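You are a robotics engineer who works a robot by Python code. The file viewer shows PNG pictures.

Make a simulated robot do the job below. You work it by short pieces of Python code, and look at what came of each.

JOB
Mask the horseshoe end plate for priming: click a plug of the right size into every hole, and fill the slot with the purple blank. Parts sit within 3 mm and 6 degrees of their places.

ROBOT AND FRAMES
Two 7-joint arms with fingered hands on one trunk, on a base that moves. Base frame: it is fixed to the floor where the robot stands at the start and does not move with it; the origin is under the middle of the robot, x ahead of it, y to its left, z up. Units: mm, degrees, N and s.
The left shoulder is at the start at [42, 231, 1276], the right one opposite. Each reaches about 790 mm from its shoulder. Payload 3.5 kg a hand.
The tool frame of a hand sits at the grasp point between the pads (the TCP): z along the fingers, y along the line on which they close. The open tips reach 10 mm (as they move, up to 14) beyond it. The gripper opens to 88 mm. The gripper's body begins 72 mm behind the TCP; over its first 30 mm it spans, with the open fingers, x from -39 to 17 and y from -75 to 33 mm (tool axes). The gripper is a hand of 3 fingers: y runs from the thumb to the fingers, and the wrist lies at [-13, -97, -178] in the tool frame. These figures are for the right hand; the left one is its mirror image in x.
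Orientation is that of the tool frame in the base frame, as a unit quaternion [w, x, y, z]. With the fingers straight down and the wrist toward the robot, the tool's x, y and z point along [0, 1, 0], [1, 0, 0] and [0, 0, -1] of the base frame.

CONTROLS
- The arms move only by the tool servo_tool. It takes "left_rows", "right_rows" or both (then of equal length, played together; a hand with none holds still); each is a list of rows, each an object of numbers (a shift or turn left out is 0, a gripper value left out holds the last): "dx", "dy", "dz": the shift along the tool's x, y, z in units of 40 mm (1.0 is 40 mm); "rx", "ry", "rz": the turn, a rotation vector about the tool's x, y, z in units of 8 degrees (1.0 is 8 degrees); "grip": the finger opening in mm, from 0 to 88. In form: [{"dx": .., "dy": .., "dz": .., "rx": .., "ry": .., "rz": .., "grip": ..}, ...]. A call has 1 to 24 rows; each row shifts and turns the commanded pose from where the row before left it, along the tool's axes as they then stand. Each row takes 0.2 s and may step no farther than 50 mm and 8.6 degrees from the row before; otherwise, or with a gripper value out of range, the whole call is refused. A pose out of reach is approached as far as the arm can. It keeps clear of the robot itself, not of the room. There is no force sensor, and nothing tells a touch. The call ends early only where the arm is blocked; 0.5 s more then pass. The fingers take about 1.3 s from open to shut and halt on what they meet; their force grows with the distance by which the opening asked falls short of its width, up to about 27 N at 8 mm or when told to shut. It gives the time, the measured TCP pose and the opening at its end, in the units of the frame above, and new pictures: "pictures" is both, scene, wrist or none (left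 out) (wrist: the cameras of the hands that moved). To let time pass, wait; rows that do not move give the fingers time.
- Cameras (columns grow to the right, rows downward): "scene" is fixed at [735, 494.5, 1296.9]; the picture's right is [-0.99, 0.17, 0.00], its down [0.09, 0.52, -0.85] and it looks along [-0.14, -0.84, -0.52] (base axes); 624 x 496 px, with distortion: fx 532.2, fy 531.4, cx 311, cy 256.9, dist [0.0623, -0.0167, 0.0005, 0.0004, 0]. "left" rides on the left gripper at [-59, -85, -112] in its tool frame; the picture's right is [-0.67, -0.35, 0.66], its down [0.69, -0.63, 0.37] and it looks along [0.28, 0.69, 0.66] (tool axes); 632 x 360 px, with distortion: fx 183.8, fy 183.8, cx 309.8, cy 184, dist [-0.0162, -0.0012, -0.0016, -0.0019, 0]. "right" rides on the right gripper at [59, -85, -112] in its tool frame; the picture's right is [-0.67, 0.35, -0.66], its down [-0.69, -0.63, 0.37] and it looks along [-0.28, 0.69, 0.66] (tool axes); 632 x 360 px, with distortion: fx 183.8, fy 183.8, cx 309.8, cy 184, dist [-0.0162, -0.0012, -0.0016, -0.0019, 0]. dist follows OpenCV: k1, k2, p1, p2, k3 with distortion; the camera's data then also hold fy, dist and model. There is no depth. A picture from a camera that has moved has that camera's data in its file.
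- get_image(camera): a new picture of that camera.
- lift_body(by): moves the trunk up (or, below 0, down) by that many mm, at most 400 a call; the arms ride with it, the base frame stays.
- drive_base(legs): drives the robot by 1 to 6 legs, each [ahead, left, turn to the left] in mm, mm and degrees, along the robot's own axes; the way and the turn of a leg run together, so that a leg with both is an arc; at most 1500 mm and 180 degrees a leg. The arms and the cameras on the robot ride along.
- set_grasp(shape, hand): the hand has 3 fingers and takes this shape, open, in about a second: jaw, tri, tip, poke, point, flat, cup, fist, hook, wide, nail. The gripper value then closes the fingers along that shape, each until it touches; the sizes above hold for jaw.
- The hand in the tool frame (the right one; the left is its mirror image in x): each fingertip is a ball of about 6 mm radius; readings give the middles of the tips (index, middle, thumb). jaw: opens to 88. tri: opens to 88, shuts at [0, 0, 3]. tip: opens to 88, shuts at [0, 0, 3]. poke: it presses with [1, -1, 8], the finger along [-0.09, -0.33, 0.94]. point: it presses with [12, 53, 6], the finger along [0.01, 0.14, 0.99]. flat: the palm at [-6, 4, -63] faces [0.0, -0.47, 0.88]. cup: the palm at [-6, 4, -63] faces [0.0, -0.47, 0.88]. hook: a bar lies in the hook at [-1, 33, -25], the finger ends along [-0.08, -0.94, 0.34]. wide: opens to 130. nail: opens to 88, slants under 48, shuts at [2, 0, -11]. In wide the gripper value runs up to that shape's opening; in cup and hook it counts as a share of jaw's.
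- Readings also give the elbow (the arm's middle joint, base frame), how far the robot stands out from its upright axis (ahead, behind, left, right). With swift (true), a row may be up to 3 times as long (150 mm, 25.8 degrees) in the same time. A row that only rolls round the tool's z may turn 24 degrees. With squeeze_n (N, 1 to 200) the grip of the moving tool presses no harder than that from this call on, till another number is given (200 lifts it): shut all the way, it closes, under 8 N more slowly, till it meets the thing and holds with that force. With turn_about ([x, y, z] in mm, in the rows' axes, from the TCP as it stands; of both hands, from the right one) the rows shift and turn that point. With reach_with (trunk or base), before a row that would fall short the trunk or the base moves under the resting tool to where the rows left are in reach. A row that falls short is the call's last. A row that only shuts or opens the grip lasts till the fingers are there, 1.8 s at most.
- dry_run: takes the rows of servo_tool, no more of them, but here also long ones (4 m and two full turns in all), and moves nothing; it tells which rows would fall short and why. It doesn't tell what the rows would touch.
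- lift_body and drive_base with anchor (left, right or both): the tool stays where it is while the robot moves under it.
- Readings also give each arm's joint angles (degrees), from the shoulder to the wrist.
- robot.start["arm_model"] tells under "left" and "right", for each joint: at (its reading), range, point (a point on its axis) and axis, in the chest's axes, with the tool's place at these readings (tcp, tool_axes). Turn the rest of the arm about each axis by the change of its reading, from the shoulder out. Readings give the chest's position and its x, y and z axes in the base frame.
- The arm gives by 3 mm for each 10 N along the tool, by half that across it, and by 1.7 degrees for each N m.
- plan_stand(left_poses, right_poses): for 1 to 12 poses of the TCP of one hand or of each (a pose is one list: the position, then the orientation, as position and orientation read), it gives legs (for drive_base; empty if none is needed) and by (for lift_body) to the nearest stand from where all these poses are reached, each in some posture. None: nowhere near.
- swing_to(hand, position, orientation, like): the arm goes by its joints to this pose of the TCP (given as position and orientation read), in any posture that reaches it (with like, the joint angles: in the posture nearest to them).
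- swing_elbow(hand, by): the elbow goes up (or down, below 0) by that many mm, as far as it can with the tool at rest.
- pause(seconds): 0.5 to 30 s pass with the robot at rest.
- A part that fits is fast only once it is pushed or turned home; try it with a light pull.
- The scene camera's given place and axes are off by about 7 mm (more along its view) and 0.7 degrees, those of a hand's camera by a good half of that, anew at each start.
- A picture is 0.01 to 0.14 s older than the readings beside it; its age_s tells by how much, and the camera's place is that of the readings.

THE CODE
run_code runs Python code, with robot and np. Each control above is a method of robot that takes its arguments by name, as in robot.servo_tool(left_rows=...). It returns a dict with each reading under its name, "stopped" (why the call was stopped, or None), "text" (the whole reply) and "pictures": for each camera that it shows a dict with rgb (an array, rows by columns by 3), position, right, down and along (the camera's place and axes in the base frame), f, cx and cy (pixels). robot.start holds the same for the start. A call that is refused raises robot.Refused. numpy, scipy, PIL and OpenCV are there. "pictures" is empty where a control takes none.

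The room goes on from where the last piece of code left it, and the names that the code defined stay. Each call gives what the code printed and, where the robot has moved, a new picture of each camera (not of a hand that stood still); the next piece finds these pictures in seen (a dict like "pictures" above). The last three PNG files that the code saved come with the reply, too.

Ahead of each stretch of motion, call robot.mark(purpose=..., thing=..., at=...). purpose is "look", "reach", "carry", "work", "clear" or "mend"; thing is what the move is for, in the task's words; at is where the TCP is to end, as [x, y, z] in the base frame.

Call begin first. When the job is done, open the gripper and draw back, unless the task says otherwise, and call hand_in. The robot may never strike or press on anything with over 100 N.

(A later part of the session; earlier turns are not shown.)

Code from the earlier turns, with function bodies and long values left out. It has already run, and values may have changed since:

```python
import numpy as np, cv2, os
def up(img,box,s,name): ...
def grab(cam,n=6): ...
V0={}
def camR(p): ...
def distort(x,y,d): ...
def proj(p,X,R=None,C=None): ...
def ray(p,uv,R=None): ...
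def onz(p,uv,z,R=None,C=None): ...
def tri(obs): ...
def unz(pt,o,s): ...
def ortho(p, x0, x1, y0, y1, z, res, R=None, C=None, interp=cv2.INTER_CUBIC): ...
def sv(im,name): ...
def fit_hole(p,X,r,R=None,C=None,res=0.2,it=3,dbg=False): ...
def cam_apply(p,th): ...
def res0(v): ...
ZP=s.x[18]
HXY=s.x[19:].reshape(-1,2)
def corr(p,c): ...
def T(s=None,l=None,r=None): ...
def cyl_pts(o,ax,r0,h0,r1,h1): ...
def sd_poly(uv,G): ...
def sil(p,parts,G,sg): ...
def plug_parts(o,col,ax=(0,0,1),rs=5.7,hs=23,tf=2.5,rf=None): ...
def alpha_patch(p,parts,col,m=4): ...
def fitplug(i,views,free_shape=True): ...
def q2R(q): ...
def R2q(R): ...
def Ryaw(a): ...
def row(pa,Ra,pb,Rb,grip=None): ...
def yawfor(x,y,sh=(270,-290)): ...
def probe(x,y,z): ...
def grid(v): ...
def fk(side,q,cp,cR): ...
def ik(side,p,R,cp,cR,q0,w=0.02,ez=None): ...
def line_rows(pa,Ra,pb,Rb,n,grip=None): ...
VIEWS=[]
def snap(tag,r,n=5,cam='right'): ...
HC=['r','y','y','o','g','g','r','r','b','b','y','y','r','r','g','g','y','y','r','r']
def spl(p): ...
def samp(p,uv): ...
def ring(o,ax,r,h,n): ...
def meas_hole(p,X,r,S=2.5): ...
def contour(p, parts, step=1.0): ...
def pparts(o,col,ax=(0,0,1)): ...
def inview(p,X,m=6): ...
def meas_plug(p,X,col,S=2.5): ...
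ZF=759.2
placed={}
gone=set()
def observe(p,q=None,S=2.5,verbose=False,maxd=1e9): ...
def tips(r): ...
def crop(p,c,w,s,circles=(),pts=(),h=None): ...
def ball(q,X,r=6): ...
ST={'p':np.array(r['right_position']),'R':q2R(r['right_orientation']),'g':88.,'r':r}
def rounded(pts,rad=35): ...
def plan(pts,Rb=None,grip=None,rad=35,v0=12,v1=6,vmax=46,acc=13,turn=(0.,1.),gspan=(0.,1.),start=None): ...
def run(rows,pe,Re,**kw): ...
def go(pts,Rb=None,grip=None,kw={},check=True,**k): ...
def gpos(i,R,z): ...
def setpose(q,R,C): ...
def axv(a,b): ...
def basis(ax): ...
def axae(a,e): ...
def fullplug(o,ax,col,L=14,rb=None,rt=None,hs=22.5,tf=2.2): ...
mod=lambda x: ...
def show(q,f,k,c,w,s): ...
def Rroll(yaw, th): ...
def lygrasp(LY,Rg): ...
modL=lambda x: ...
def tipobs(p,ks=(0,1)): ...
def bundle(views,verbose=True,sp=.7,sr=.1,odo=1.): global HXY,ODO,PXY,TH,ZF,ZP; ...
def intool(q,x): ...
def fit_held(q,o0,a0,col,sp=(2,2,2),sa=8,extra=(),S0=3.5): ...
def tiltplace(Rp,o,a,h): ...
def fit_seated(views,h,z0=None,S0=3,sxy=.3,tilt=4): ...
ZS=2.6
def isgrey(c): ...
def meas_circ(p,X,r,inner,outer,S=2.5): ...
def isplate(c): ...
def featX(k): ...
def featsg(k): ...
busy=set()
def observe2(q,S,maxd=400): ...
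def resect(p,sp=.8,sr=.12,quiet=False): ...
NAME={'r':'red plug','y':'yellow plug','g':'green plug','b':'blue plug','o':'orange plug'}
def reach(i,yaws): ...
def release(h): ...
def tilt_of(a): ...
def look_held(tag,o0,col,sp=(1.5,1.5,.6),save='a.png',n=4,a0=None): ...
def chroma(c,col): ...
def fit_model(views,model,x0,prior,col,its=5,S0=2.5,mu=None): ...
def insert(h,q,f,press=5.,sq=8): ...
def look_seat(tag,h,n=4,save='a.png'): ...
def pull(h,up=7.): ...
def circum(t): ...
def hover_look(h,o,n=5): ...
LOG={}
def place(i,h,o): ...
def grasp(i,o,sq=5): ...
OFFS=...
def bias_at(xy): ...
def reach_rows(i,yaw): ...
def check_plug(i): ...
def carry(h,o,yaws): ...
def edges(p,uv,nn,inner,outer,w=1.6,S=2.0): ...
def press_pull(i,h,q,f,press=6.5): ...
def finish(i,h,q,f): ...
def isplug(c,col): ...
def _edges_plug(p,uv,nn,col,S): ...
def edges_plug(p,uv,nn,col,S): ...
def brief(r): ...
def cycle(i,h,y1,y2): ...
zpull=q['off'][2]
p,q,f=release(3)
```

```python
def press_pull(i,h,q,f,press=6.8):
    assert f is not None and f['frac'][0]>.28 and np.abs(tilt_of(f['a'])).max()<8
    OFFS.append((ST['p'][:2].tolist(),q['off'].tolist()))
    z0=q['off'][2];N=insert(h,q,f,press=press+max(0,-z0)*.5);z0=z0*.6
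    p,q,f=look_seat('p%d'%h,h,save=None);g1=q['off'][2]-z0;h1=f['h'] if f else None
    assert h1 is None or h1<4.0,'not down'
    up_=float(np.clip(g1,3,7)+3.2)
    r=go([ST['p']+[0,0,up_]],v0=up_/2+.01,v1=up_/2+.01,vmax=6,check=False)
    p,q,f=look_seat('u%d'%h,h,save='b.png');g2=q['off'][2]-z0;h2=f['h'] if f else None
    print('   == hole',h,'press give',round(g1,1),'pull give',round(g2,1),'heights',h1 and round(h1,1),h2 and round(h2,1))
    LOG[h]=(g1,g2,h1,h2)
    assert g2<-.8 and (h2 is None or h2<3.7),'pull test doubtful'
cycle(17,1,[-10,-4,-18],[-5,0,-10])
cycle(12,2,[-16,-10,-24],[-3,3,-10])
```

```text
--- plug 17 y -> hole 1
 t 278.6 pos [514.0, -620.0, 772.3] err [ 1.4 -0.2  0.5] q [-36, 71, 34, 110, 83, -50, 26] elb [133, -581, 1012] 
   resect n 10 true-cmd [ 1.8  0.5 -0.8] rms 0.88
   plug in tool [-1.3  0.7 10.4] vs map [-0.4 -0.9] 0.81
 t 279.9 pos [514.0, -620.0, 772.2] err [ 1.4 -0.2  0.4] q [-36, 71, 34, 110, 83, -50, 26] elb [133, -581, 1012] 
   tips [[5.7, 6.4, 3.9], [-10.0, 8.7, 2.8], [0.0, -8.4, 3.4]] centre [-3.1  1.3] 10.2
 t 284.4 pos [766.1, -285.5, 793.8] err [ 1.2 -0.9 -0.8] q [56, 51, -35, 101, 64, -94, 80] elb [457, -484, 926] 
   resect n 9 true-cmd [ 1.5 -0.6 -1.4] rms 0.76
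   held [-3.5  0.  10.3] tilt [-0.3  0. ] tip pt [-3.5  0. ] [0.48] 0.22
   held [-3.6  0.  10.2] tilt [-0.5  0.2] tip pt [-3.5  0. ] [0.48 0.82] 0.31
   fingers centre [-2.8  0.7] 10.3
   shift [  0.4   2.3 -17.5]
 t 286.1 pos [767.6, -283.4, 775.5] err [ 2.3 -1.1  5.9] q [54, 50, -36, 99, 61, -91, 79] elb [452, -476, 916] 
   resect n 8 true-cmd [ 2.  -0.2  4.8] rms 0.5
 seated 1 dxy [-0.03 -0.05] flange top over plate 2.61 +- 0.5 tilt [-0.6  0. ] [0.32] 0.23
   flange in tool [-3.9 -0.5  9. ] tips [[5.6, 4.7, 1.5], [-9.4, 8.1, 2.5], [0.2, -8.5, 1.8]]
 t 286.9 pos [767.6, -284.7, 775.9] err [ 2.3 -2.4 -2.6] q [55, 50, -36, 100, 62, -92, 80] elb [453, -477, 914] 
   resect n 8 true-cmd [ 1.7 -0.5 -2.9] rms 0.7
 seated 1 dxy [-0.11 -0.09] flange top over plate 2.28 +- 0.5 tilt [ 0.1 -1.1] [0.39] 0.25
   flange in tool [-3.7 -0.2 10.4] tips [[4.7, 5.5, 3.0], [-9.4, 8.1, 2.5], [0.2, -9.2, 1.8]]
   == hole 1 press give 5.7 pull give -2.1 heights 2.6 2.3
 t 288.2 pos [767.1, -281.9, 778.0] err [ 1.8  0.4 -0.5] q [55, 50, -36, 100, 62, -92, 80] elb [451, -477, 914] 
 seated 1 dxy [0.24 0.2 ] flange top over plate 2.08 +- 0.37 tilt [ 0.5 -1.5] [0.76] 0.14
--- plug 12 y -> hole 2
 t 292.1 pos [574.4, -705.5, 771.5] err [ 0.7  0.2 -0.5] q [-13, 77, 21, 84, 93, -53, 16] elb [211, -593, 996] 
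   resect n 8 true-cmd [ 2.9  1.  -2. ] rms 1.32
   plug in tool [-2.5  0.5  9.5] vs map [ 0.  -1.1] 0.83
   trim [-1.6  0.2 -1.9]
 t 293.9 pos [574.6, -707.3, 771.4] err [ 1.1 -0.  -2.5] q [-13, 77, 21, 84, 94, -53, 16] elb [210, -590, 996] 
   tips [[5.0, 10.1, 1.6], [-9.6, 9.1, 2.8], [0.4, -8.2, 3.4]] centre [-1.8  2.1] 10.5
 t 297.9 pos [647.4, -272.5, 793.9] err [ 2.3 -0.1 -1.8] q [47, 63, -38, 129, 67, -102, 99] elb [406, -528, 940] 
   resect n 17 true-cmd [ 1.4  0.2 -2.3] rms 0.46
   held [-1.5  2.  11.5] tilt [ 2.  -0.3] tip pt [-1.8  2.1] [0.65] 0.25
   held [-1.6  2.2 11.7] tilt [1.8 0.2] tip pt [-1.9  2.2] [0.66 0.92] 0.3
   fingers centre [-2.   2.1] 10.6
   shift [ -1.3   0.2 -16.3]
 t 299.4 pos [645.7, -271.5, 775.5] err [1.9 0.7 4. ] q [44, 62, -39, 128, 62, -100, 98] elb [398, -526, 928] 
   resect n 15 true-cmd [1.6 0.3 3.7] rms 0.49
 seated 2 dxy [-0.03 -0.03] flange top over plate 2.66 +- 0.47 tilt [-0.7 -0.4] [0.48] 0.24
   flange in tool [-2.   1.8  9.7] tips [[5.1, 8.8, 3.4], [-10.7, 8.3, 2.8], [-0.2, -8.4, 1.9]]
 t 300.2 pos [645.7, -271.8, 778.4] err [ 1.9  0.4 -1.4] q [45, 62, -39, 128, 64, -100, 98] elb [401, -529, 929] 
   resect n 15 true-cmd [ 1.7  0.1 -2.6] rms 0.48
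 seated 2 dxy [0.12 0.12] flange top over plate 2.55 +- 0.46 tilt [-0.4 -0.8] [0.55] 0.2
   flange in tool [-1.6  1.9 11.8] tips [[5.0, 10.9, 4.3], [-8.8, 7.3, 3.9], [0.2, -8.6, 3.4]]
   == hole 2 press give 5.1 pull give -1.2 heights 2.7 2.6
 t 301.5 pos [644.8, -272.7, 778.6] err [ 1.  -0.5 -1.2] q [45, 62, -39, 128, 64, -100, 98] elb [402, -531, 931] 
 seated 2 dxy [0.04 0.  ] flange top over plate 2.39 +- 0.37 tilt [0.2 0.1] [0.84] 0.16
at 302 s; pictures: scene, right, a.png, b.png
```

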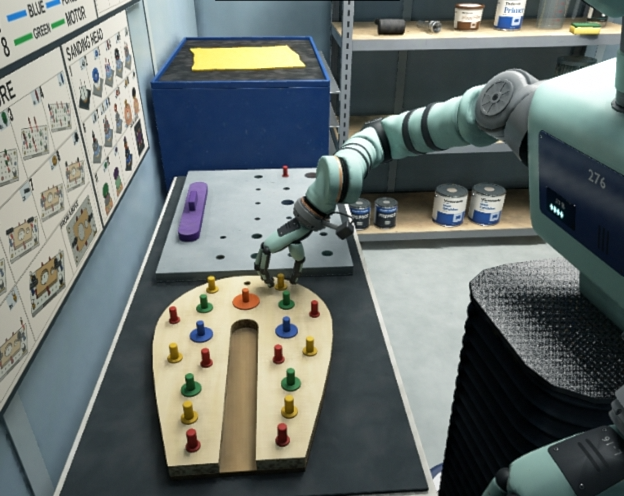

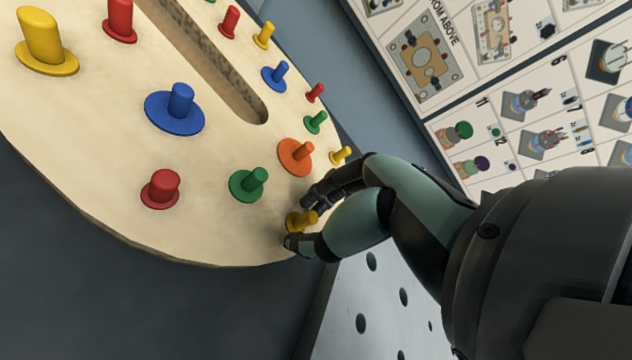

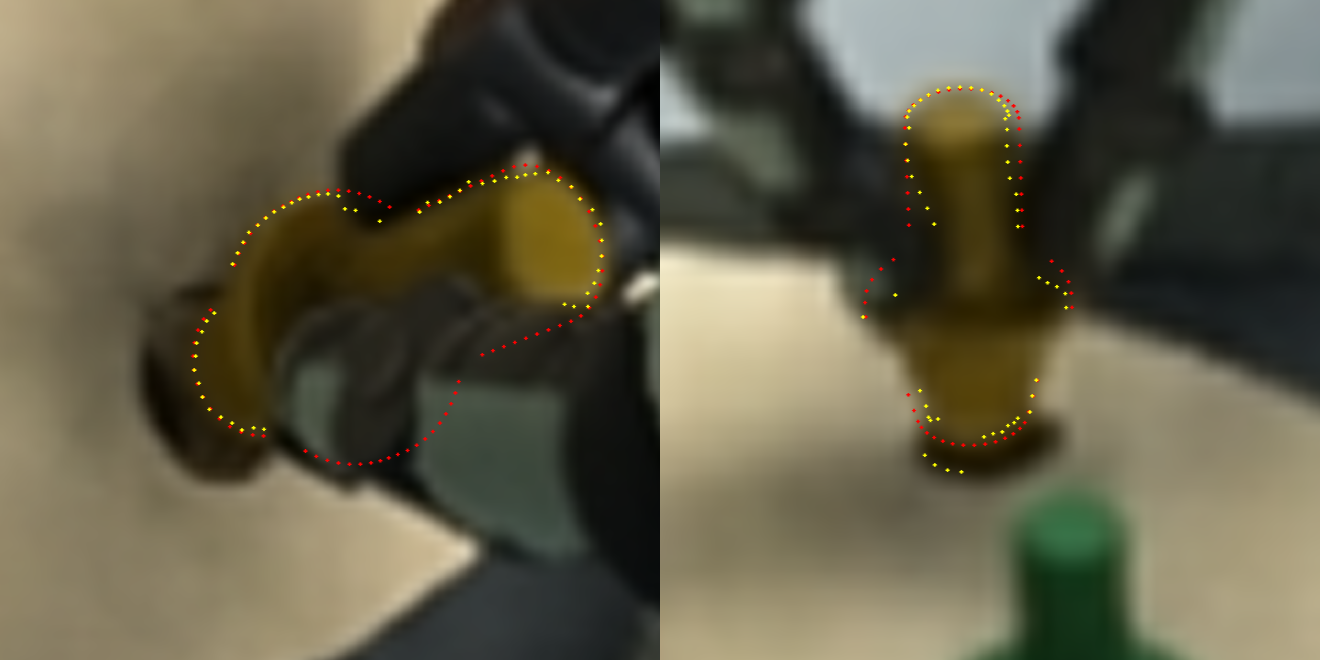

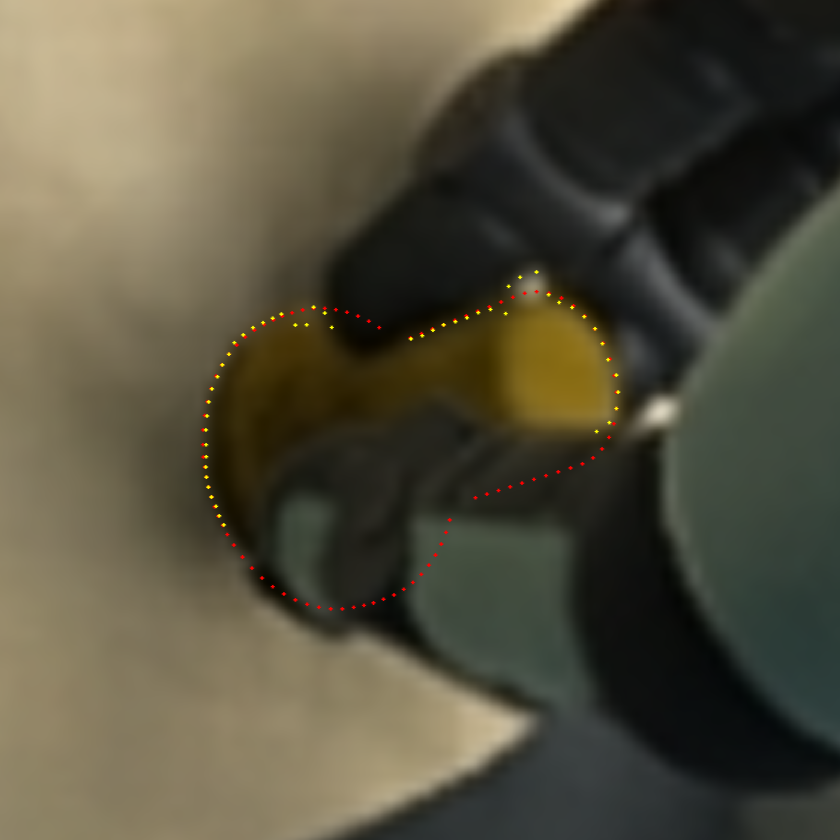

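```python
cycle(13,0,[-24,-18,-30],[-3,3,-10])
order=list(placed.items());pl_all=dict(placed);gone_all=set(gone)
def lastv(tag): return [v for v in VIEWS if v['tag']==tag][-1]
for n,(h,i) in enumerate(order):
    placed.clear();placed.update(dict(order[:n+1]));gone.clear();gone.update(j for _,j in order[:n+1]);busy.clear();busy.add(('s',h))
    tp,tu={5:('c10','c11'),3:('p3','u3b')}.get(h,('p%d'%h,'u%d'%h))
    z=[resect(lastv(t),quiet=True)['tcp'][2] for t in (tp,tu,'rel%d'%h)]
    print(h,HC[h],'TCP z press, pull, released',np.round(z,1),'spring-back on release',round(z[2]-z[1],1))
placed.clear();placed.update(pl_all);gone.clear();gone.update(gone_all);busy.clear()
```

```text
--- plug 13 r -> hole 0
 t 305.7 pos [565.8, -786.9, 768.9] err [ 0.2  0.3 -3.4] q [-4, 80, 12, 64, 103, -50, 5] elb [239, -596, 1004] 
   resect n 6 true-cmd [ 1.2  1.3 -2.5] rms 1.58
   plug in tool [-0.6  1.5  9.3] vs map [-0.   0.4] 0.98
   trim [ 0.3  1.2 -2.1]
 t 307.5 pos [566.9, -786.7, 774.6] err [0.1 0.7 0.2] q [-4, 80, 12, 64, 103, -51, 6] elb [242, -593, 1001] 
   tips [[5.8, 7.6, 4.1], [-9.1, 9.3, 3.8], [0.7, -9.2, 3.2]] centre [-2.5  0.9] 10.6
 t 312.4 pos [704.1, -295.1, 796.2] err [0.9 1.1 0.2] q [47, 58, -32, 116, 67, -98, 85] elb [411, -517, 926] 
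   resect n 12 true-cmd [ 0.4  0.5 -1.1] rms 0.56
   held [-3.4  0.1 11.6] tilt [-0.2  0.7] tip pt [-3.3 -0.1] [0.56] 0.17
   held [-3.6  0.5 12.2] tilt [-0.4  1. ] tip pt [-3.6  0.3] [0.56 0.8 ] 0.23
   fingers centre [-3.3  1.2] 9.8
   shift [  1.2   1.3 -17.3]
 t 313.9 pos [704.8, -293.5, 775.6] err [0.4 1.4 4.2] q [45, 56, -33, 114, 63, -95, 84] elb [416, -508, 913] 
   resect n 10 true-cmd [0.7 0.9 4.1] rms 0.76
 seated 0 dxy [-0.09 -0.12] flange top over plate 2.75 +- 0.51 tilt [-0.9 -0.7] [0.31] 0.22
   flange in tool [-4.1 -0.2  9.9] tips [[4.7, 3.3, 2.9], [-9.7, 8.5, 2.7], [0.7, -7.2, 2.2]]
 t 314.5 pos [705.0, -293.7, 777.8] err [ 0.6  1.2 -1.6] q [46, 56, -32, 114, 64, -96, 84] elb [412, -511, 916] 
   resect n 12 true-cmd [ 0.8  1.2 -2.3] rms 0.68
 seated 0 dxy [-0.18 -0.23] flange top over plate 2.59 +- 0.51 tilt [-0.1  0.3] [0.33] 0.23
   flange in tool [-4.5 -0.3 11.7] tips [[3.8, 5.0, 2.6], [-9.7, 9.0, 2.5], [0.7, -7.2, 2.2]]
   == hole 0 press give 4.8 pull give -1.6 heights 2.7 2.6
 t 315.9 pos [704.9, -294.5, 777.8] err [ 0.5  0.4 -1.6] q [46, 56, -32, 114, 64, -96, 84] elb [411, -511, 914] 
 seated 0 dxy [0.13 0.02] flange top over plate 2.65 +- 0.39 tilt [-0.8  0.2] [0.77] 0.14
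5 g TCP z press, pull, released [775.8 777.2 779.9] spring-back on release 2.6
14 g TCP z press, pull, released [776.1 777.5 779.1] spring-back on release 1.6
18 r TCP z press, pull, released [775.  776.6 778.5] spring-back on release 1.9
19 r TCP z press, pull, released [776.7 777.6 779.5] spring-back on release 1.9
16 y TCP z press, pull, released [776.  777.4 779.9] spring-back on release 2.5
17 y TCP z press, pull, released [775.2 776.7 778.4] spring-back on release 1.7
15 g TCP z press, pull, released [775.8 777.  778.5] spring-back on release 1.4
12 r TCP z press, pull, released [776.  777.6 778.5] spring-back on release 1.0
13 r TCP z press, pull, released [775.5 776.5 778. ] spring-back on release 1.5
10 y TCP z press, pull, released [775.1 776.1 776.3] spring-back on release 0.2
11 y TCP z press, pull, released [775.5 777.  777.6] spring-back on release 0.6
8 b TCP z press, pull, released [776.4 777.8 780.1] spring-back on release 2.2
9 b TCP z press, pull, released [775.7 777.  779.2] spring-back on release 2.3
6 r TCP z press, pull, released [775.3 776.6 777.7] spring-back on release 1.0
7 r TCP z press, pull, released [775.1 776.4 777.1] spring-back on release 0.8
4 g TCP z press, pull, released [775.7 776.7 777.6] spring-back on release 0.9
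3 o TCP z press, pull, released [776.1 778.4 781.3] spring-back on release 3.0
1 y TCP z press, pull, released [774.4 775.6 777.4] spring-back on release 1.9
2 y TCP z press, pull, released [775.2 777.2 778.3] spring-back on release 1.1
0 r TCP z press, pull, released [775.6 777.1 778.3] spring-back on release 1.2
at 316 s; pictures: scene, right, a.png, b.png
```

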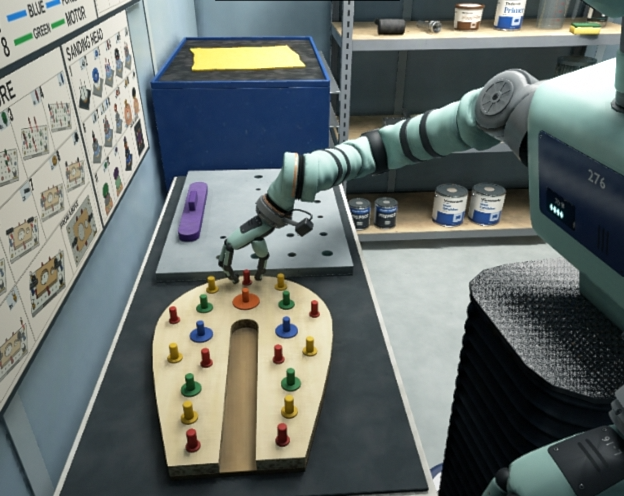

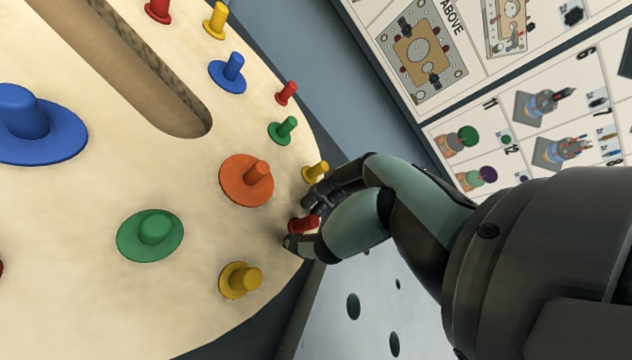

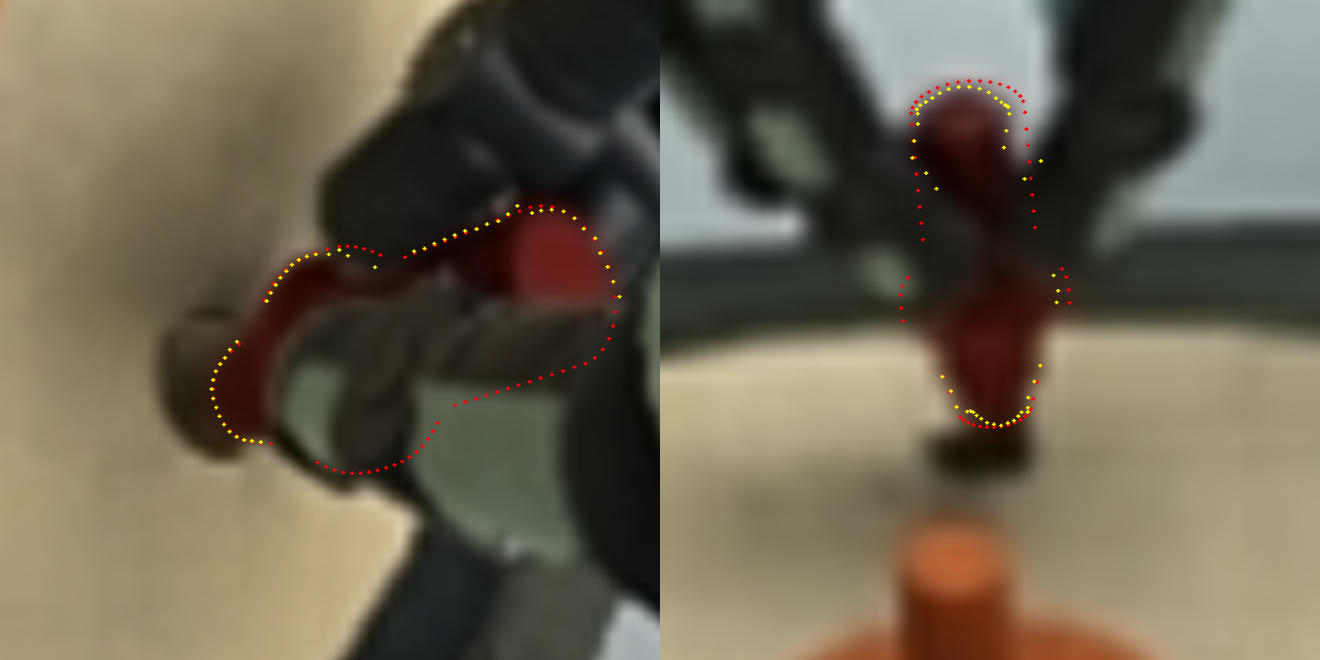

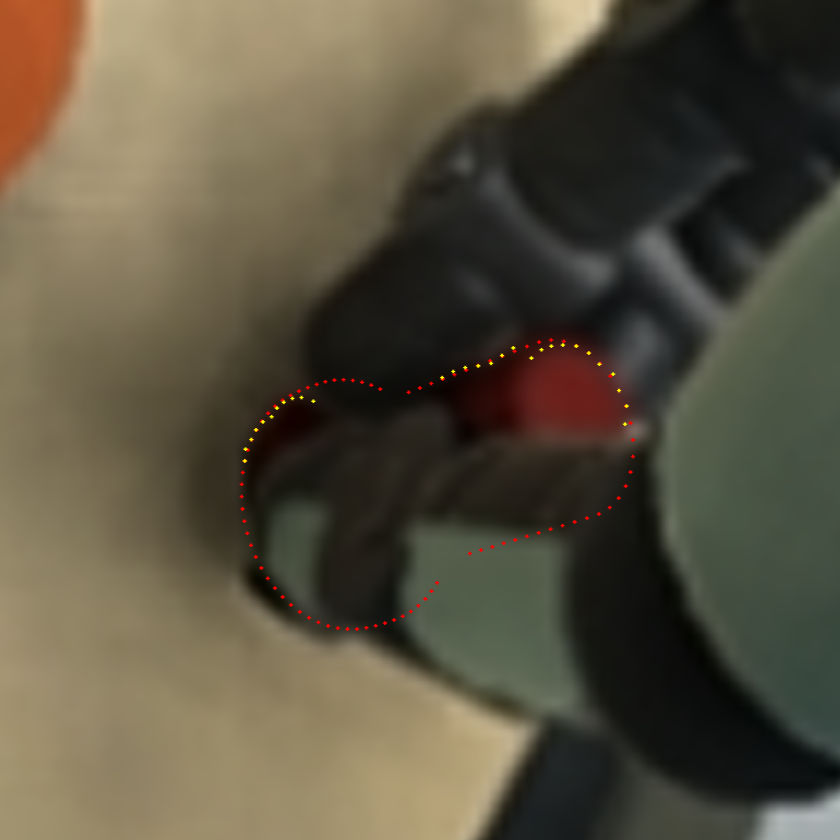

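```python
for n,(h,i) in enumerate(order):
    placed.clear();placed.update(dict(order[:n+1]));gone.clear();gone.update(j for _,j in order[:n+1]);busy.clear();busy.add(('s',h))
    tp,tu={5:('c10','c11'),3:('p3','u3b')}.get(h,('p%d'%h,'u%d'%h))
    z=[resect(lastv(t),quiet=True)['tcp'] for t in (tu,'rel%d'%h)];d=z[1]-z[0]
    print(h,HC[h],'pull N',round(d[2]/.3,1),'side N',round(np.hypot(*d[:2])/.15,1),d.round(1))
placed.clear();placed.update(pl_all);gone.clear();gone.update(gone_all);busy.clear()
qs0=corr(V0['scene'],'scene');qs0['avg']=V0['scene']['avg']
im,XX,YY=ortho(qs0,660,810,-220,120,ZP,0.3);sv(im,'a.png')
v=lastv('rel9');q=resect(v,quiet=True)
im,XX,YY=ortho(q,660,810,-220,120,ZP,0.3);sv(im,'b.png')
```

```text
5 g pull N 8.7 side N 7.6 [ 0.9 -0.7  2.6]
14 g pull N 5.4 side N 0.7 [-0.1  0.   1.6]
18 r pull N 6.3 side N 11.8 [ 0.9 -1.5  1.9]
19 r pull N 6.3 side N 3.2 [0.1 0.5 1.9]
16 y pull N 8.3 side N 12.4 [-0.2 -1.8  2.5]
17 y pull N 5.6 side N 6.6 [ 0.5 -0.9  1.7]
15 g pull N 4.8 side N 9.5 [ 0.6 -1.3  1.4]
12 r pull N 3.2 side N 3.3 [ 0.4 -0.3  1. ]
13 r pull N 5.1 side N 11.9 [-0.4 -1.8  1.5]
10 y pull N 0.7 side N 6.2 [0.1 0.9 0.2]
11 y pull N 2.1 side N 7.7 [0.1 1.2 0.6]
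8 b pull N 7.4 side N 4.1 [ 0.6 -0.2  2.2]
9 b pull N 7.5 side N 12.7 [-0.1  1.9  2.3]
6 r pull N 3.4 side N 5.8 [0.3 0.8 1. ]
7 r pull N 2.5 side N 3.2 [-0.  -0.5  0.8]
4 g pull N 3.0 side N 3.2 [-0.2 -0.4  0.9]
3 o pull N 9.8 side N 4.8 [ 0.6 -0.4  3. ]
1 y pull N 6.3 side N 6.9 [0.3 1.  1.9]
2 y pull N 3.8 side N 2.8 [-0.2 -0.4  1.1]
0 r pull N 4.0 side N 5.9 [ 0.3 -0.8  1.2]
at 316 s; pictures: a.png, b.png
```

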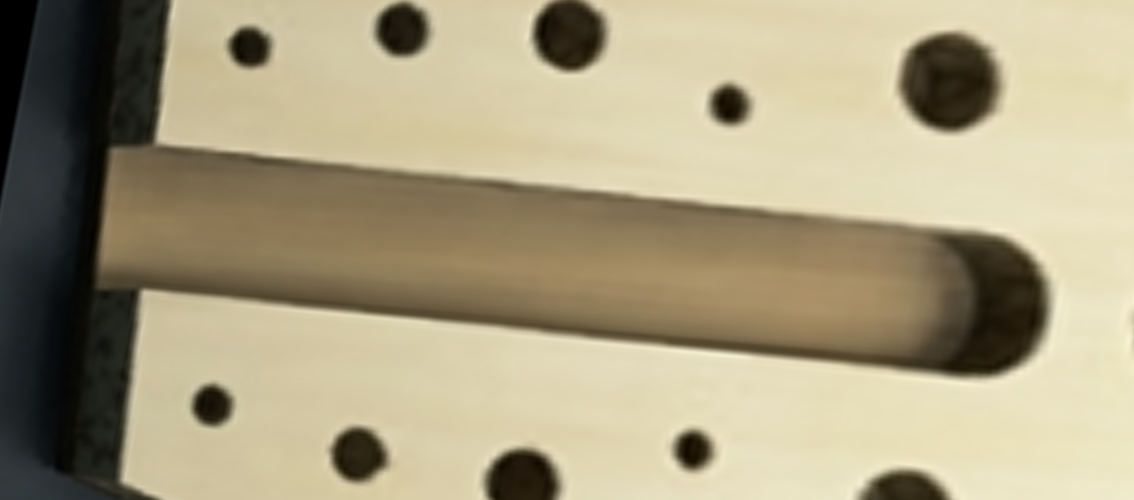

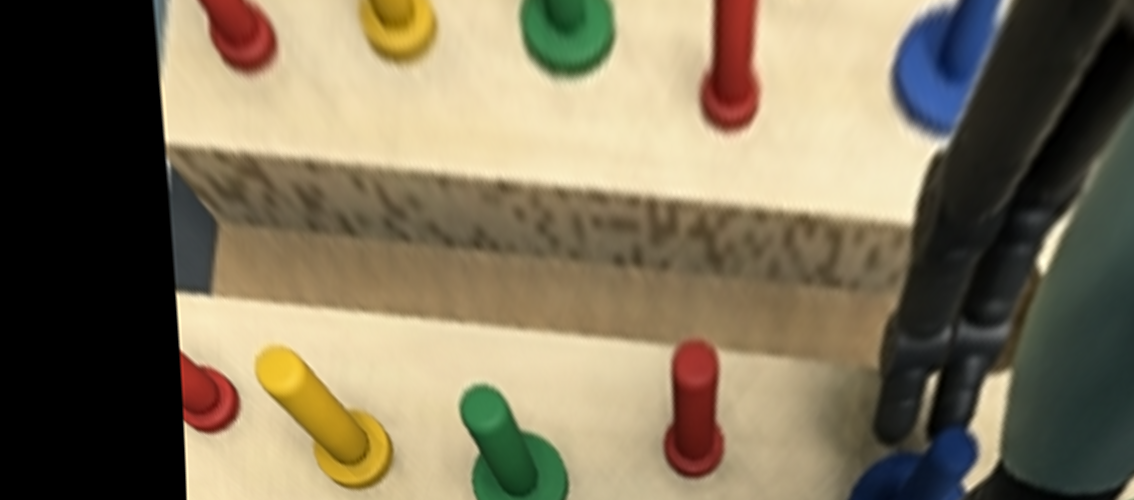

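```python
def retest(h,yaws=(0,),here=False):
    print('--- pull test',h,HC[h]);busy.clear();busy.add(('s',h))
    if not here:
        a=ST['p']
        for yaw in yaws:
            Rb=Ryaw(yaw);G=np.r_[HXY[h],ZP+ZS+12.2]-Rb@np.array([-1.3,.3,0])-bias_at(HXY[h])
            rows,pe,Re=plan([np.r_[a[:2],813],np.r_[G[:2],813],G],Rb,rad=[13,13],v0=13,v1=7,vmax=36,turn=(.1,.9))
            t=robot.dry_run(right_rows=rows)['text']
            if 'every row' in t:break
        else: raise RuntimeError(t)
        robot.mark(purpose='reach',thing=NAME[HC[h]],at=pe.tolist())
        r=run(rows,pe,Re);assert not r['stopped']
    p=snap('t%d'%h,ST['r'],4);q=resect(p,quiet=True);o=q['Rt'].T@(np.r_[HXY[h],ZP+ZS]-q['tcp']);z0=q['tcp'][2];print('   stem in tool',o.round(1))
    assert np.abs(o[:2]-[-1.3,.3]).max()<3.5 and o[2]>9.5
    R=ST['R'];p0=ST['p'].copy();e=np.r_[o[:2]-[-1.3,.3],0];rows=[]
    if np.abs(e).max()>1.3: rows.append(row(p0,R,p0+R@e,R));p0=p0+R@e
    pe=p0+[0,0,2.7];rows+=[dict(grip=0.),row(p0,R,pe,R)]
    robot.mark(purpose='work',thing=NAME[HC[h]],at=pe.tolist())
    r=run(rows,pe,R,squeeze_n=8)
    p=snap('tu%d'%h,r,4);q=resect(p,quiet=True);f=fit_seated([q],h,tilt=2);z1=q['tcp'][2]
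    assert f['h']<3.7,'came up'
    busy.clear();p,q,f=release(h);print('   == hole',h,'hand rose',round(z1-z0,1),'of 2.7; spring-back',round(q['tcp'][2]-z1,1))
retest(0,here=True)
retest(2,(-3,3))
retest(7,(0,6))
retest(11,(0,6))
```

```text
--- pull test 0 r
   stem in tool [-3.4 -0.5 12.9]
 t 317.9 pos [703.8, -298.2, 781.6] err [ 0.3 -1.3 -0.5] q [46, 57, -32, 115, 64, -96, 84] elb [410, -515, 918] 
 seated 0 dxy [-0.15 -0.28] flange top over plate 5.87 +- 0.42 tilt [1.  0.3] [0.66] 0.17
Traceback (most recent call last):
  File "code66", line 24, in <module>
    retest(0,here=True)
    ~~~~~~^^^^^^^^^^^^^
  File "code66", line 22, in retest
    assert f['h']<3.7,'came up'
           ^^^^^^^^^^
AssertionError: came up
at 318 s; pictures: scene, right
```

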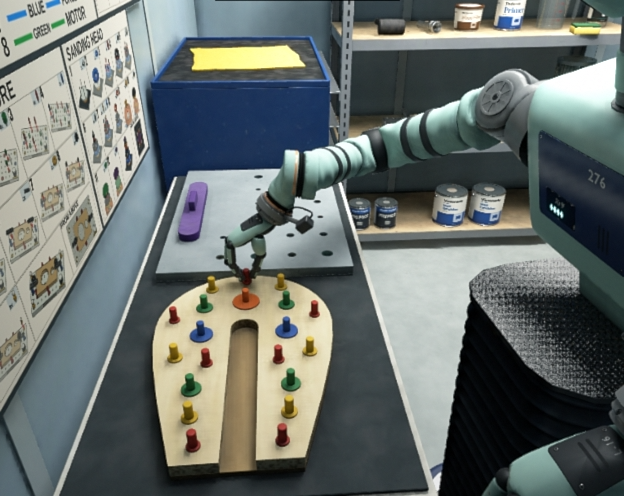

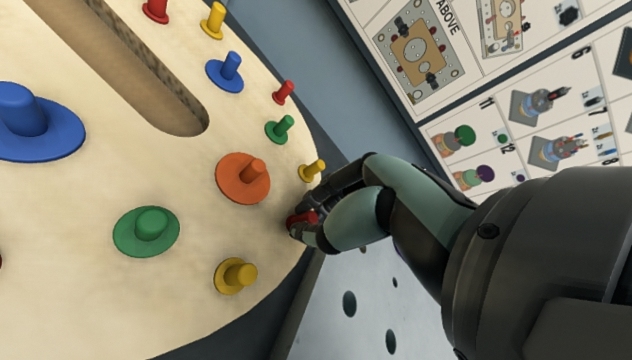

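```python
del placed[0];busy.clear()
p=snap('x0',ST['r'],4);q=resect(p);print('free offset',q['off'].round(1))
robot.mark(purpose='work',thing='red plug',at=(ST['p']+[0,0,14]).tolist())
r=go([ST['p']+[0,0,14]],v0=6,v1=6,vmax=8,kw=dict(squeeze_n=5))
p,q,f=hover_look(0,np.array([-2,0,12.8]))
assert f['frac'][0]>.28 and np.abs(tilt_of(f['a'])).max()<8
zfree=q['off'][2]
N=insert(0,q,f,press=7.5)
p,q,f=look_seat('p0',0,save=None);g1=q['off'][2]-zfree;print('press give',g1)
assert f['h']<3.6
r=go([ST['p']+[0,0,g1+2.6]],v0=5,v1=3,vmax=6,check=False)
p,q,f=look_seat('u0',0,save=None);print('pull give',round(q['off'][2]-zfree,2),'TCP z',q['tcp'][2].round(2))
```

```text
resect n 11 true-cmd [ 0.9 -0.5 -1. ] rms 0.61
free offset [ 0.9 -0.5 -1. ]
 t 318.8 pos [705.8, -297.5, 794.9] err [ 2.3 -0.6 -1.2] q [47, 58, -31, 116, 67, -98, 85] elb [414, -515, 923] 
   resect n 12 true-cmd [ 1.5 -0.1 -1.2] rms 0.57
   held [-1.6  0.6 12.8] tilt [2.  1.1] tip pt [-2.   0.4] [0.73] 0.19
   held [-1.8  0.8 13.1] tilt [1.8 1.4] tip pt [-2.1  0.5] [0.73 0.9 ] 0.23
   fingers centre [-0.3  1.6] 10.8
   shift [ -0.5   1.2 -16.4]
 t 320.5 pos [703.4, -297.0, 776.1] err [ 0.4 -1.3  3.9] q [45, 57, -32, 114, 63, -95, 84] elb [409, -513, 913] 
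   resect n 10 true-cmd [ 1.1 -0.4  3.8] rms 0.62
 seated 0 dxy [ 0.02 -0.06] flange top over plate 2.25 +- 0.42 tilt [2.4 0. ] [0.63] 0.24
   flange in tool [-1.9  0.8 10.9] tips [[5.1, 8.1, 2.9], [-9.8, 6.7, 3.4], [-0.9, -8.1, 2.2]]
press give 4.926784927641847
 t 321.2 pos [704.1, -295.5, 777.7] err [ 1.1  0.2 -2. ] q [45, 57, -32, 115, 64, -95, 84] elb [411, -513, 916] 
   resect n 10 true-cmd [ 1.2 -0.2 -2.5] rms 0.61
 seated 0 dxy [ 0.02 -0.07] flange top over plate 2.29 +- 0.42 tilt [2.2 0.3] [0.61] 0.25
   flange in tool [-2.   0.7 12. ] tips [[5.0, 9.1, 3.4], [-9.8, 6.7, 3.4], [-0.9, -8.9, 2.7]]
pull give -1.37 TCP z 777.22
at 321 s; pictures: scene, right, a.png
```

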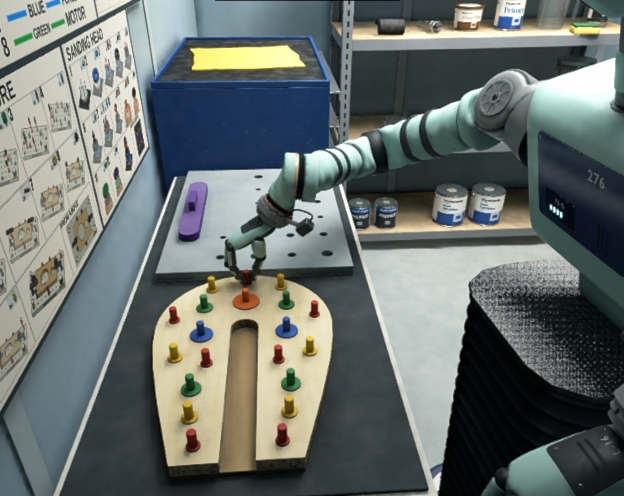

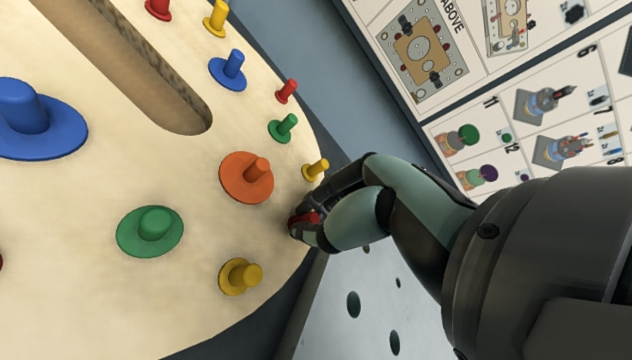

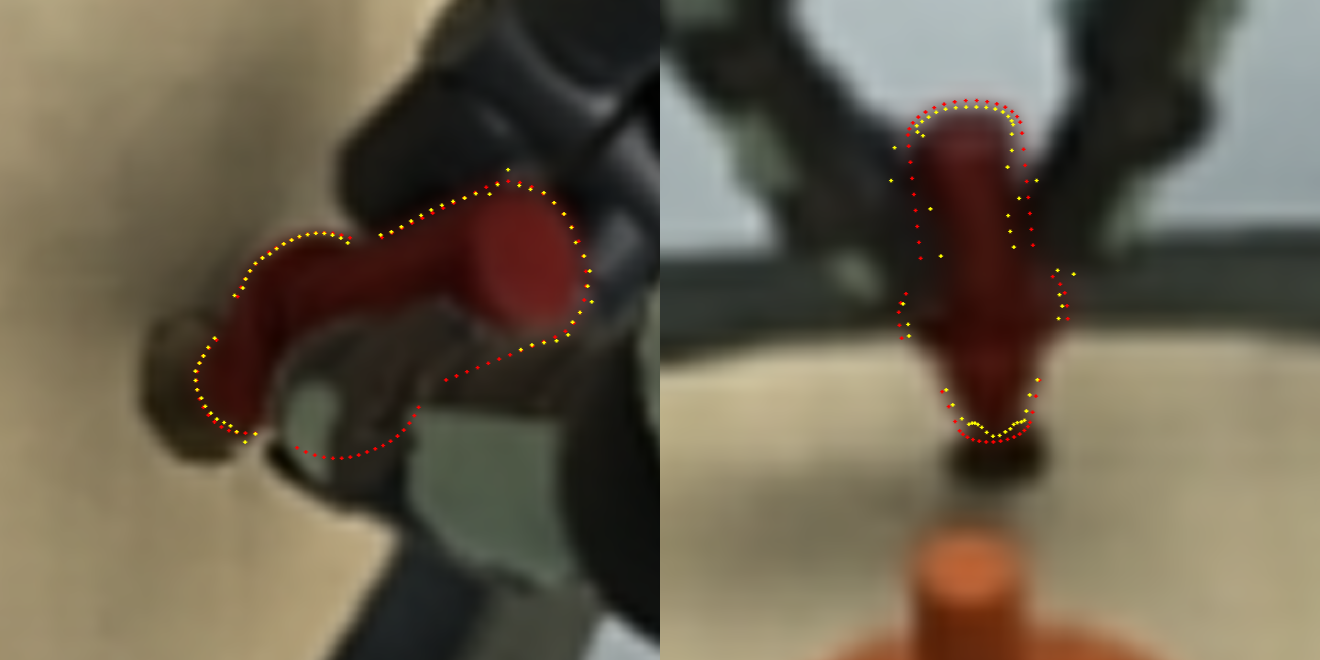

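```python
for k in range(4):
    r=run([row(ST['p'],ST['R'],ST['p']+[0,0,.8],ST['R'])],ST['p']+[0,0,.8],ST['R'])
    p,q,f=look_seat('u0_%d'%k,0,save=None);g=q['off'][2]-zfree;print('  => pull give',round(g,2),'TCP z',q['tcp'][2].round(2),'height',round(f['h'],2))
    if f['h']>3.7 or g<-3.4:break
```

```text
t 321.5 pos [703.9, -295.6, 777.9] err [ 0.9  0.1 -2.6] q [45, 57, -32, 115, 64, -95, 84] elb [410, -513, 916] 
   resect n 10 true-cmd [ 1.1 -0.3 -3.1] rms 0.62
 seated 0 dxy [ 0.02 -0.07] flange top over plate 2.4 +- 0.42 tilt [ 1.3 -0.1] [0.6] 0.21
   flange in tool [-1.9  0.9 12.2] tips [[5.0, 9.1, 3.4], [-9.8, 6.7, 3.4], [0.0, -9.3, 1.7]]
  => pull give -1.89 TCP z 777.49 height 2.4
 t 322.1 pos [704.5, -296.1, 781.2] err [ 1.5 -0.4 -0.1] q [46, 57, -32, 115, 64, -96, 84] elb [410, -511, 916] 
   resect n 12 true-cmd [ 1.   0.1 -0.9] rms 0.59
 seated 0 dxy [0.21 0.15] flange top over plate 5.14 +- 0.4 tilt [2.1 1.5] [0.62] 0.17
   flange in tool [-2.1  1.2 12.4] tips [[5.0, 9.1, 3.4], [-9.8, 6.7, 3.4], [0.0, -9.3, 1.7]]
  => pull give 0.24 TCP z 780.43 height 5.14
at 322 s; pictures: scene, right
```

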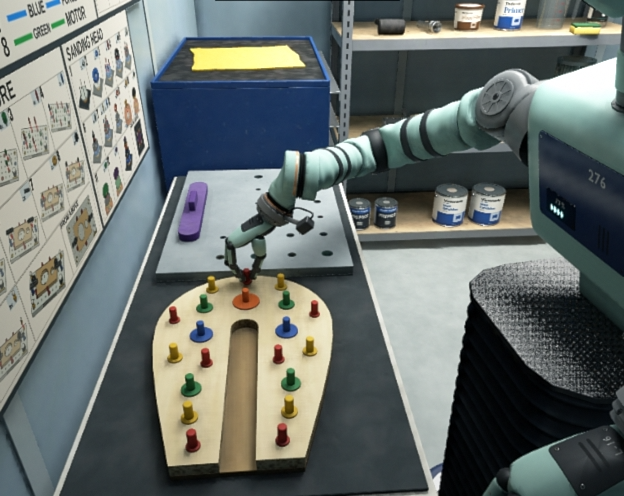

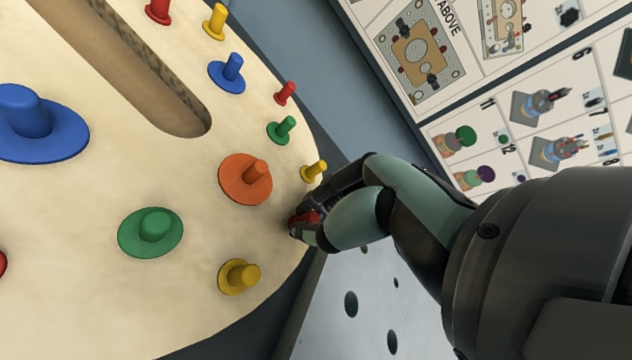

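```python
busy.clear()
robot.mark(purpose='work',thing='red plug',at=(ST['p']+[0,0,14]).tolist())
r=go([ST['p']+[0,0,14]],v0=6,v1=6,vmax=8,kw=dict(squeeze_n=5))
p,q,f=hover_look(0,np.array([-2,1,12.4]))
assert f['frac'][0]>.28 and np.abs(tilt_of(f['a'])).max()<8
zfree=-1.0
N=insert(0,q,f,press=7.2)
p,q,f=look_seat('p0',0,save=None);g1=q['off'][2]-zfree;print('press give',g1)
assert f['h']<3.6
r=go([ST['p']+[0,0,g1+2.5]],v0=5,v1=3,vmax=6,check=False)
p,q,f=look_seat('u0',0,save=None);z1=q['tcp'][2];print('pull give',round(q['off'][2]-zfree,2))
assert f['h']<3.4
placed[0]=13;busy.clear();p,q,f=release(0);print('spring-back',round(q['tcp'][2]-z1,2))
```

```text
t 323.2 pos [704.9, -296.3, 794.1] err [ 1.9 -0.6 -1.2] q [47, 58, -32, 116, 66, -98, 85] elb [413, -514, 921] 
   resect n 12 true-cmd [ 0.7 -0.2 -1.9] rms 0.67
   held [-1.3  1.2 12.5] tilt [-2.3  1.6] tip pt [-0.9  1. ] [0.73] 0.23
   held [-1.2  1.  12.3] tilt [-2.2  1.4] tip pt [-0.8  0.8] [0.73 0.92] 0.25
   fingers centre [-1.3  1.6] 10.9
   shift [  0.4  -1.2 -15.7]
 t 324.9 pos [705.6, -296.4, 775.6] err [2.2 0.5 3.1] q [45, 56, -32, 114, 63, -95, 84] elb [410, -509, 912] 
   resect n 10 true-cmd [1.  0.4 2.5] rms 0.71
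 seated 0 dxy [ 0.05 -0.04] flange top over plate 2.45 +- 0.43 tilt [ 1.  -0.2] [0.61] 0.21
   flange in tool [-1.4  0.5  9.7] tips [[5.0, 8.2, 3.2], [-8.5, 6.8, 3.6], [0.0, -9.3, 1.7]]
press give 3.543886885879715
 t 325.8 pos [704.3, -297.4, 776.7] err [ 0.9 -0.5 -1.8] q [45, 57, -32, 115, 64, -95, 84] elb [410, -511, 912] 
   resect n 10 true-cmd [ 1.   0.4 -1.7] rms 0.68
 seated 0 dxy [ 0.02 -0.07] flange top over plate 2.58 +- 0.43 tilt [ 0.3 -0.4] [0.6] 0.18
   flange in tool [-1.5  0.5 11.3] tips [[5.9, 8.7, 2.8], [-9.4, 8.3, 3.2], [0.0, -9.3, 1.7]]
pull give -0.72
 t 327.1 pos [704.8, -295.5, 777.1] err [ 1.4  1.4 -1.4] q [45, 57, -32, 115, 64, -95, 84] elb [410, -511, 912] 
 seated 0 dxy [0.11 0.03] flange top over plate 2.66 +- 0.38 tilt [-0.6  0.3] [0.85] 0.16
spring-back 0.73
at 327 s; pictures: scene, right, a.png
```

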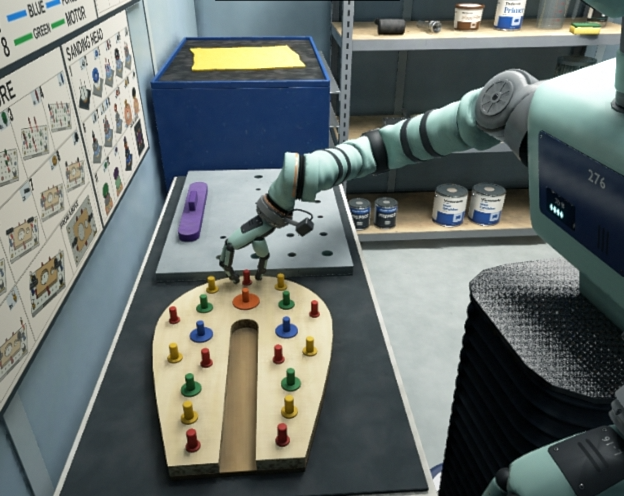

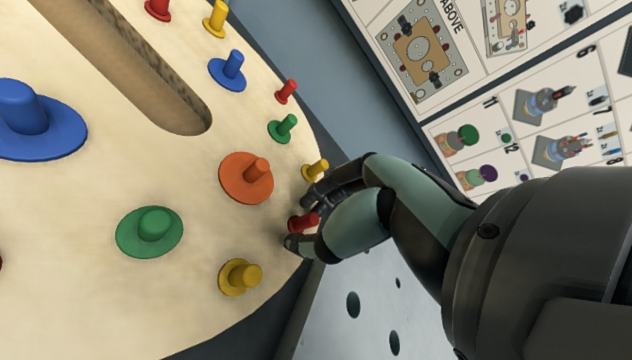

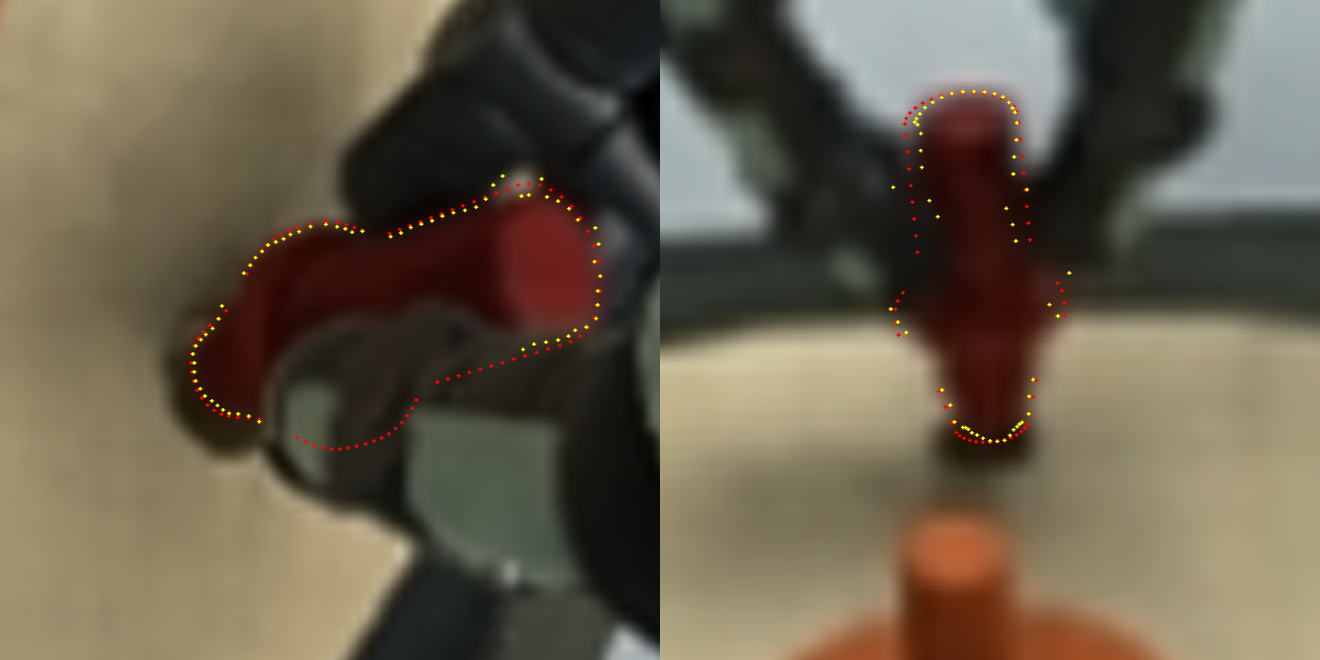

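```python
def stadium(c,yaw,L,W,n=14):
    a=np.radians(yaw);ex=np.array([np.cos(a),np.sin(a)]);ey=np.array([-np.sin(a),np.cos(a)]);t=np.linspace(0,np.pi,n)
    h=(L-W)/2;loc=np.r_[np.c_[W/2*np.cos(t),h+W/2*np.sin(t)],np.c_[-W/2*np.cos(t),-h-W/2*np.sin(t)]]
    return np.asarray(c)[:2]+loc[:,:1]*ex+loc[:,1:]*ey,ex,ey
def blank_parts(x):
    cx,cy,yaw,L,W,z0,T,hl,hw,hh,ho=x;xy,ex,ey=stadium([cx,cy],yaw,L,W)
    body=np.r_[np.c_[xy,np.full(len(xy),z0)],np.c_[xy,np.full(len(xy),z0+T)]]
    hb=np.array([np.r_[np.array([cx,cy])+sx*hw/2*ex+(sy*hl/2+ho)*ey,z0+T+sz*hh] for sx in(-1,1) for sy in(-1,1) for sz in(0,1)])
    return [body,hb]
def state_at(tag):
    idx=[k for k,v in enumerate(VIEWS) if v['tag']==tag][-1];tags=[v['tag'] for v in VIEWS[:idx]]
    placed.clear();gone.clear();busy.clear()
    for h,i in order:
        if 'rel%d'%h in tags or tag=='rel%d'%h:placed[h]=i
        if 'r%d'%i in tags or (i==2 and 'a3' in tags):gone.add(i)
    return VIEWS[idx]
def restore(): placed.clear();placed.update(pl_all);gone.clear();gone.update(gone_all);busy.clear()
BV=[resect(state_at(t),quiet=True) for t in ['a0','r4','r5','r6','r7','r13','r12']];restore()
sc,_=grab('scene',6);spl(sc);qs=corr(sc,'scene')
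ql=corr(V0['left'],'left');spl(ql);ql['wt']=.3
x0=[797,-607,-6,268,41,ZF-2.5,16.5,60,13,24,0]
f=fit_model([qs,ql]+BV,blank_parts,x0,[8,10,2,15,3,.2,3,10,3,4,10],'p',its=10,S0=6)
print(f['x'].round(2),np.sqrt(np.diag(f['cov'])).round(2),f['n'],f['bias'].round(2),f['rms'])
BL=f['x'].copy()
sv(np.hstack([show(qs,f,0,np.r_[BL[:2],775],40,8),show(BV[2],f,4,np.r_[BL[:2],775],80,4)]),'a.png')
sv(np.hstack([show(BV[4],f,6,np.r_[BL[:2],775],80,4),show(BV[1],f,3,np.r_[BL[:2],775],80,4)]),'b.png')
```

```text
[ 7.9917e+02 -6.0938e+02 -5.1400e+00  2.7065e+02  4.2190e+01  7.5864e+02
  1.7500e+01  5.9830e+01  1.0200e+01  2.3960e+01 -1.3000e-01] [0.07 0.05 0.02 0.14 0.22 0.07 0.11 0.16 0.55 0.12 0.07] [153, 144, 171, 201, 416, 441, 248, 199, 338] [-0.01 -0.42 -0.04 -0.15 -0.14 -0.13  0.69 -0.07 -0.07] 0.1576544331234547
at 327 s; pictures: a.png, b.png
```

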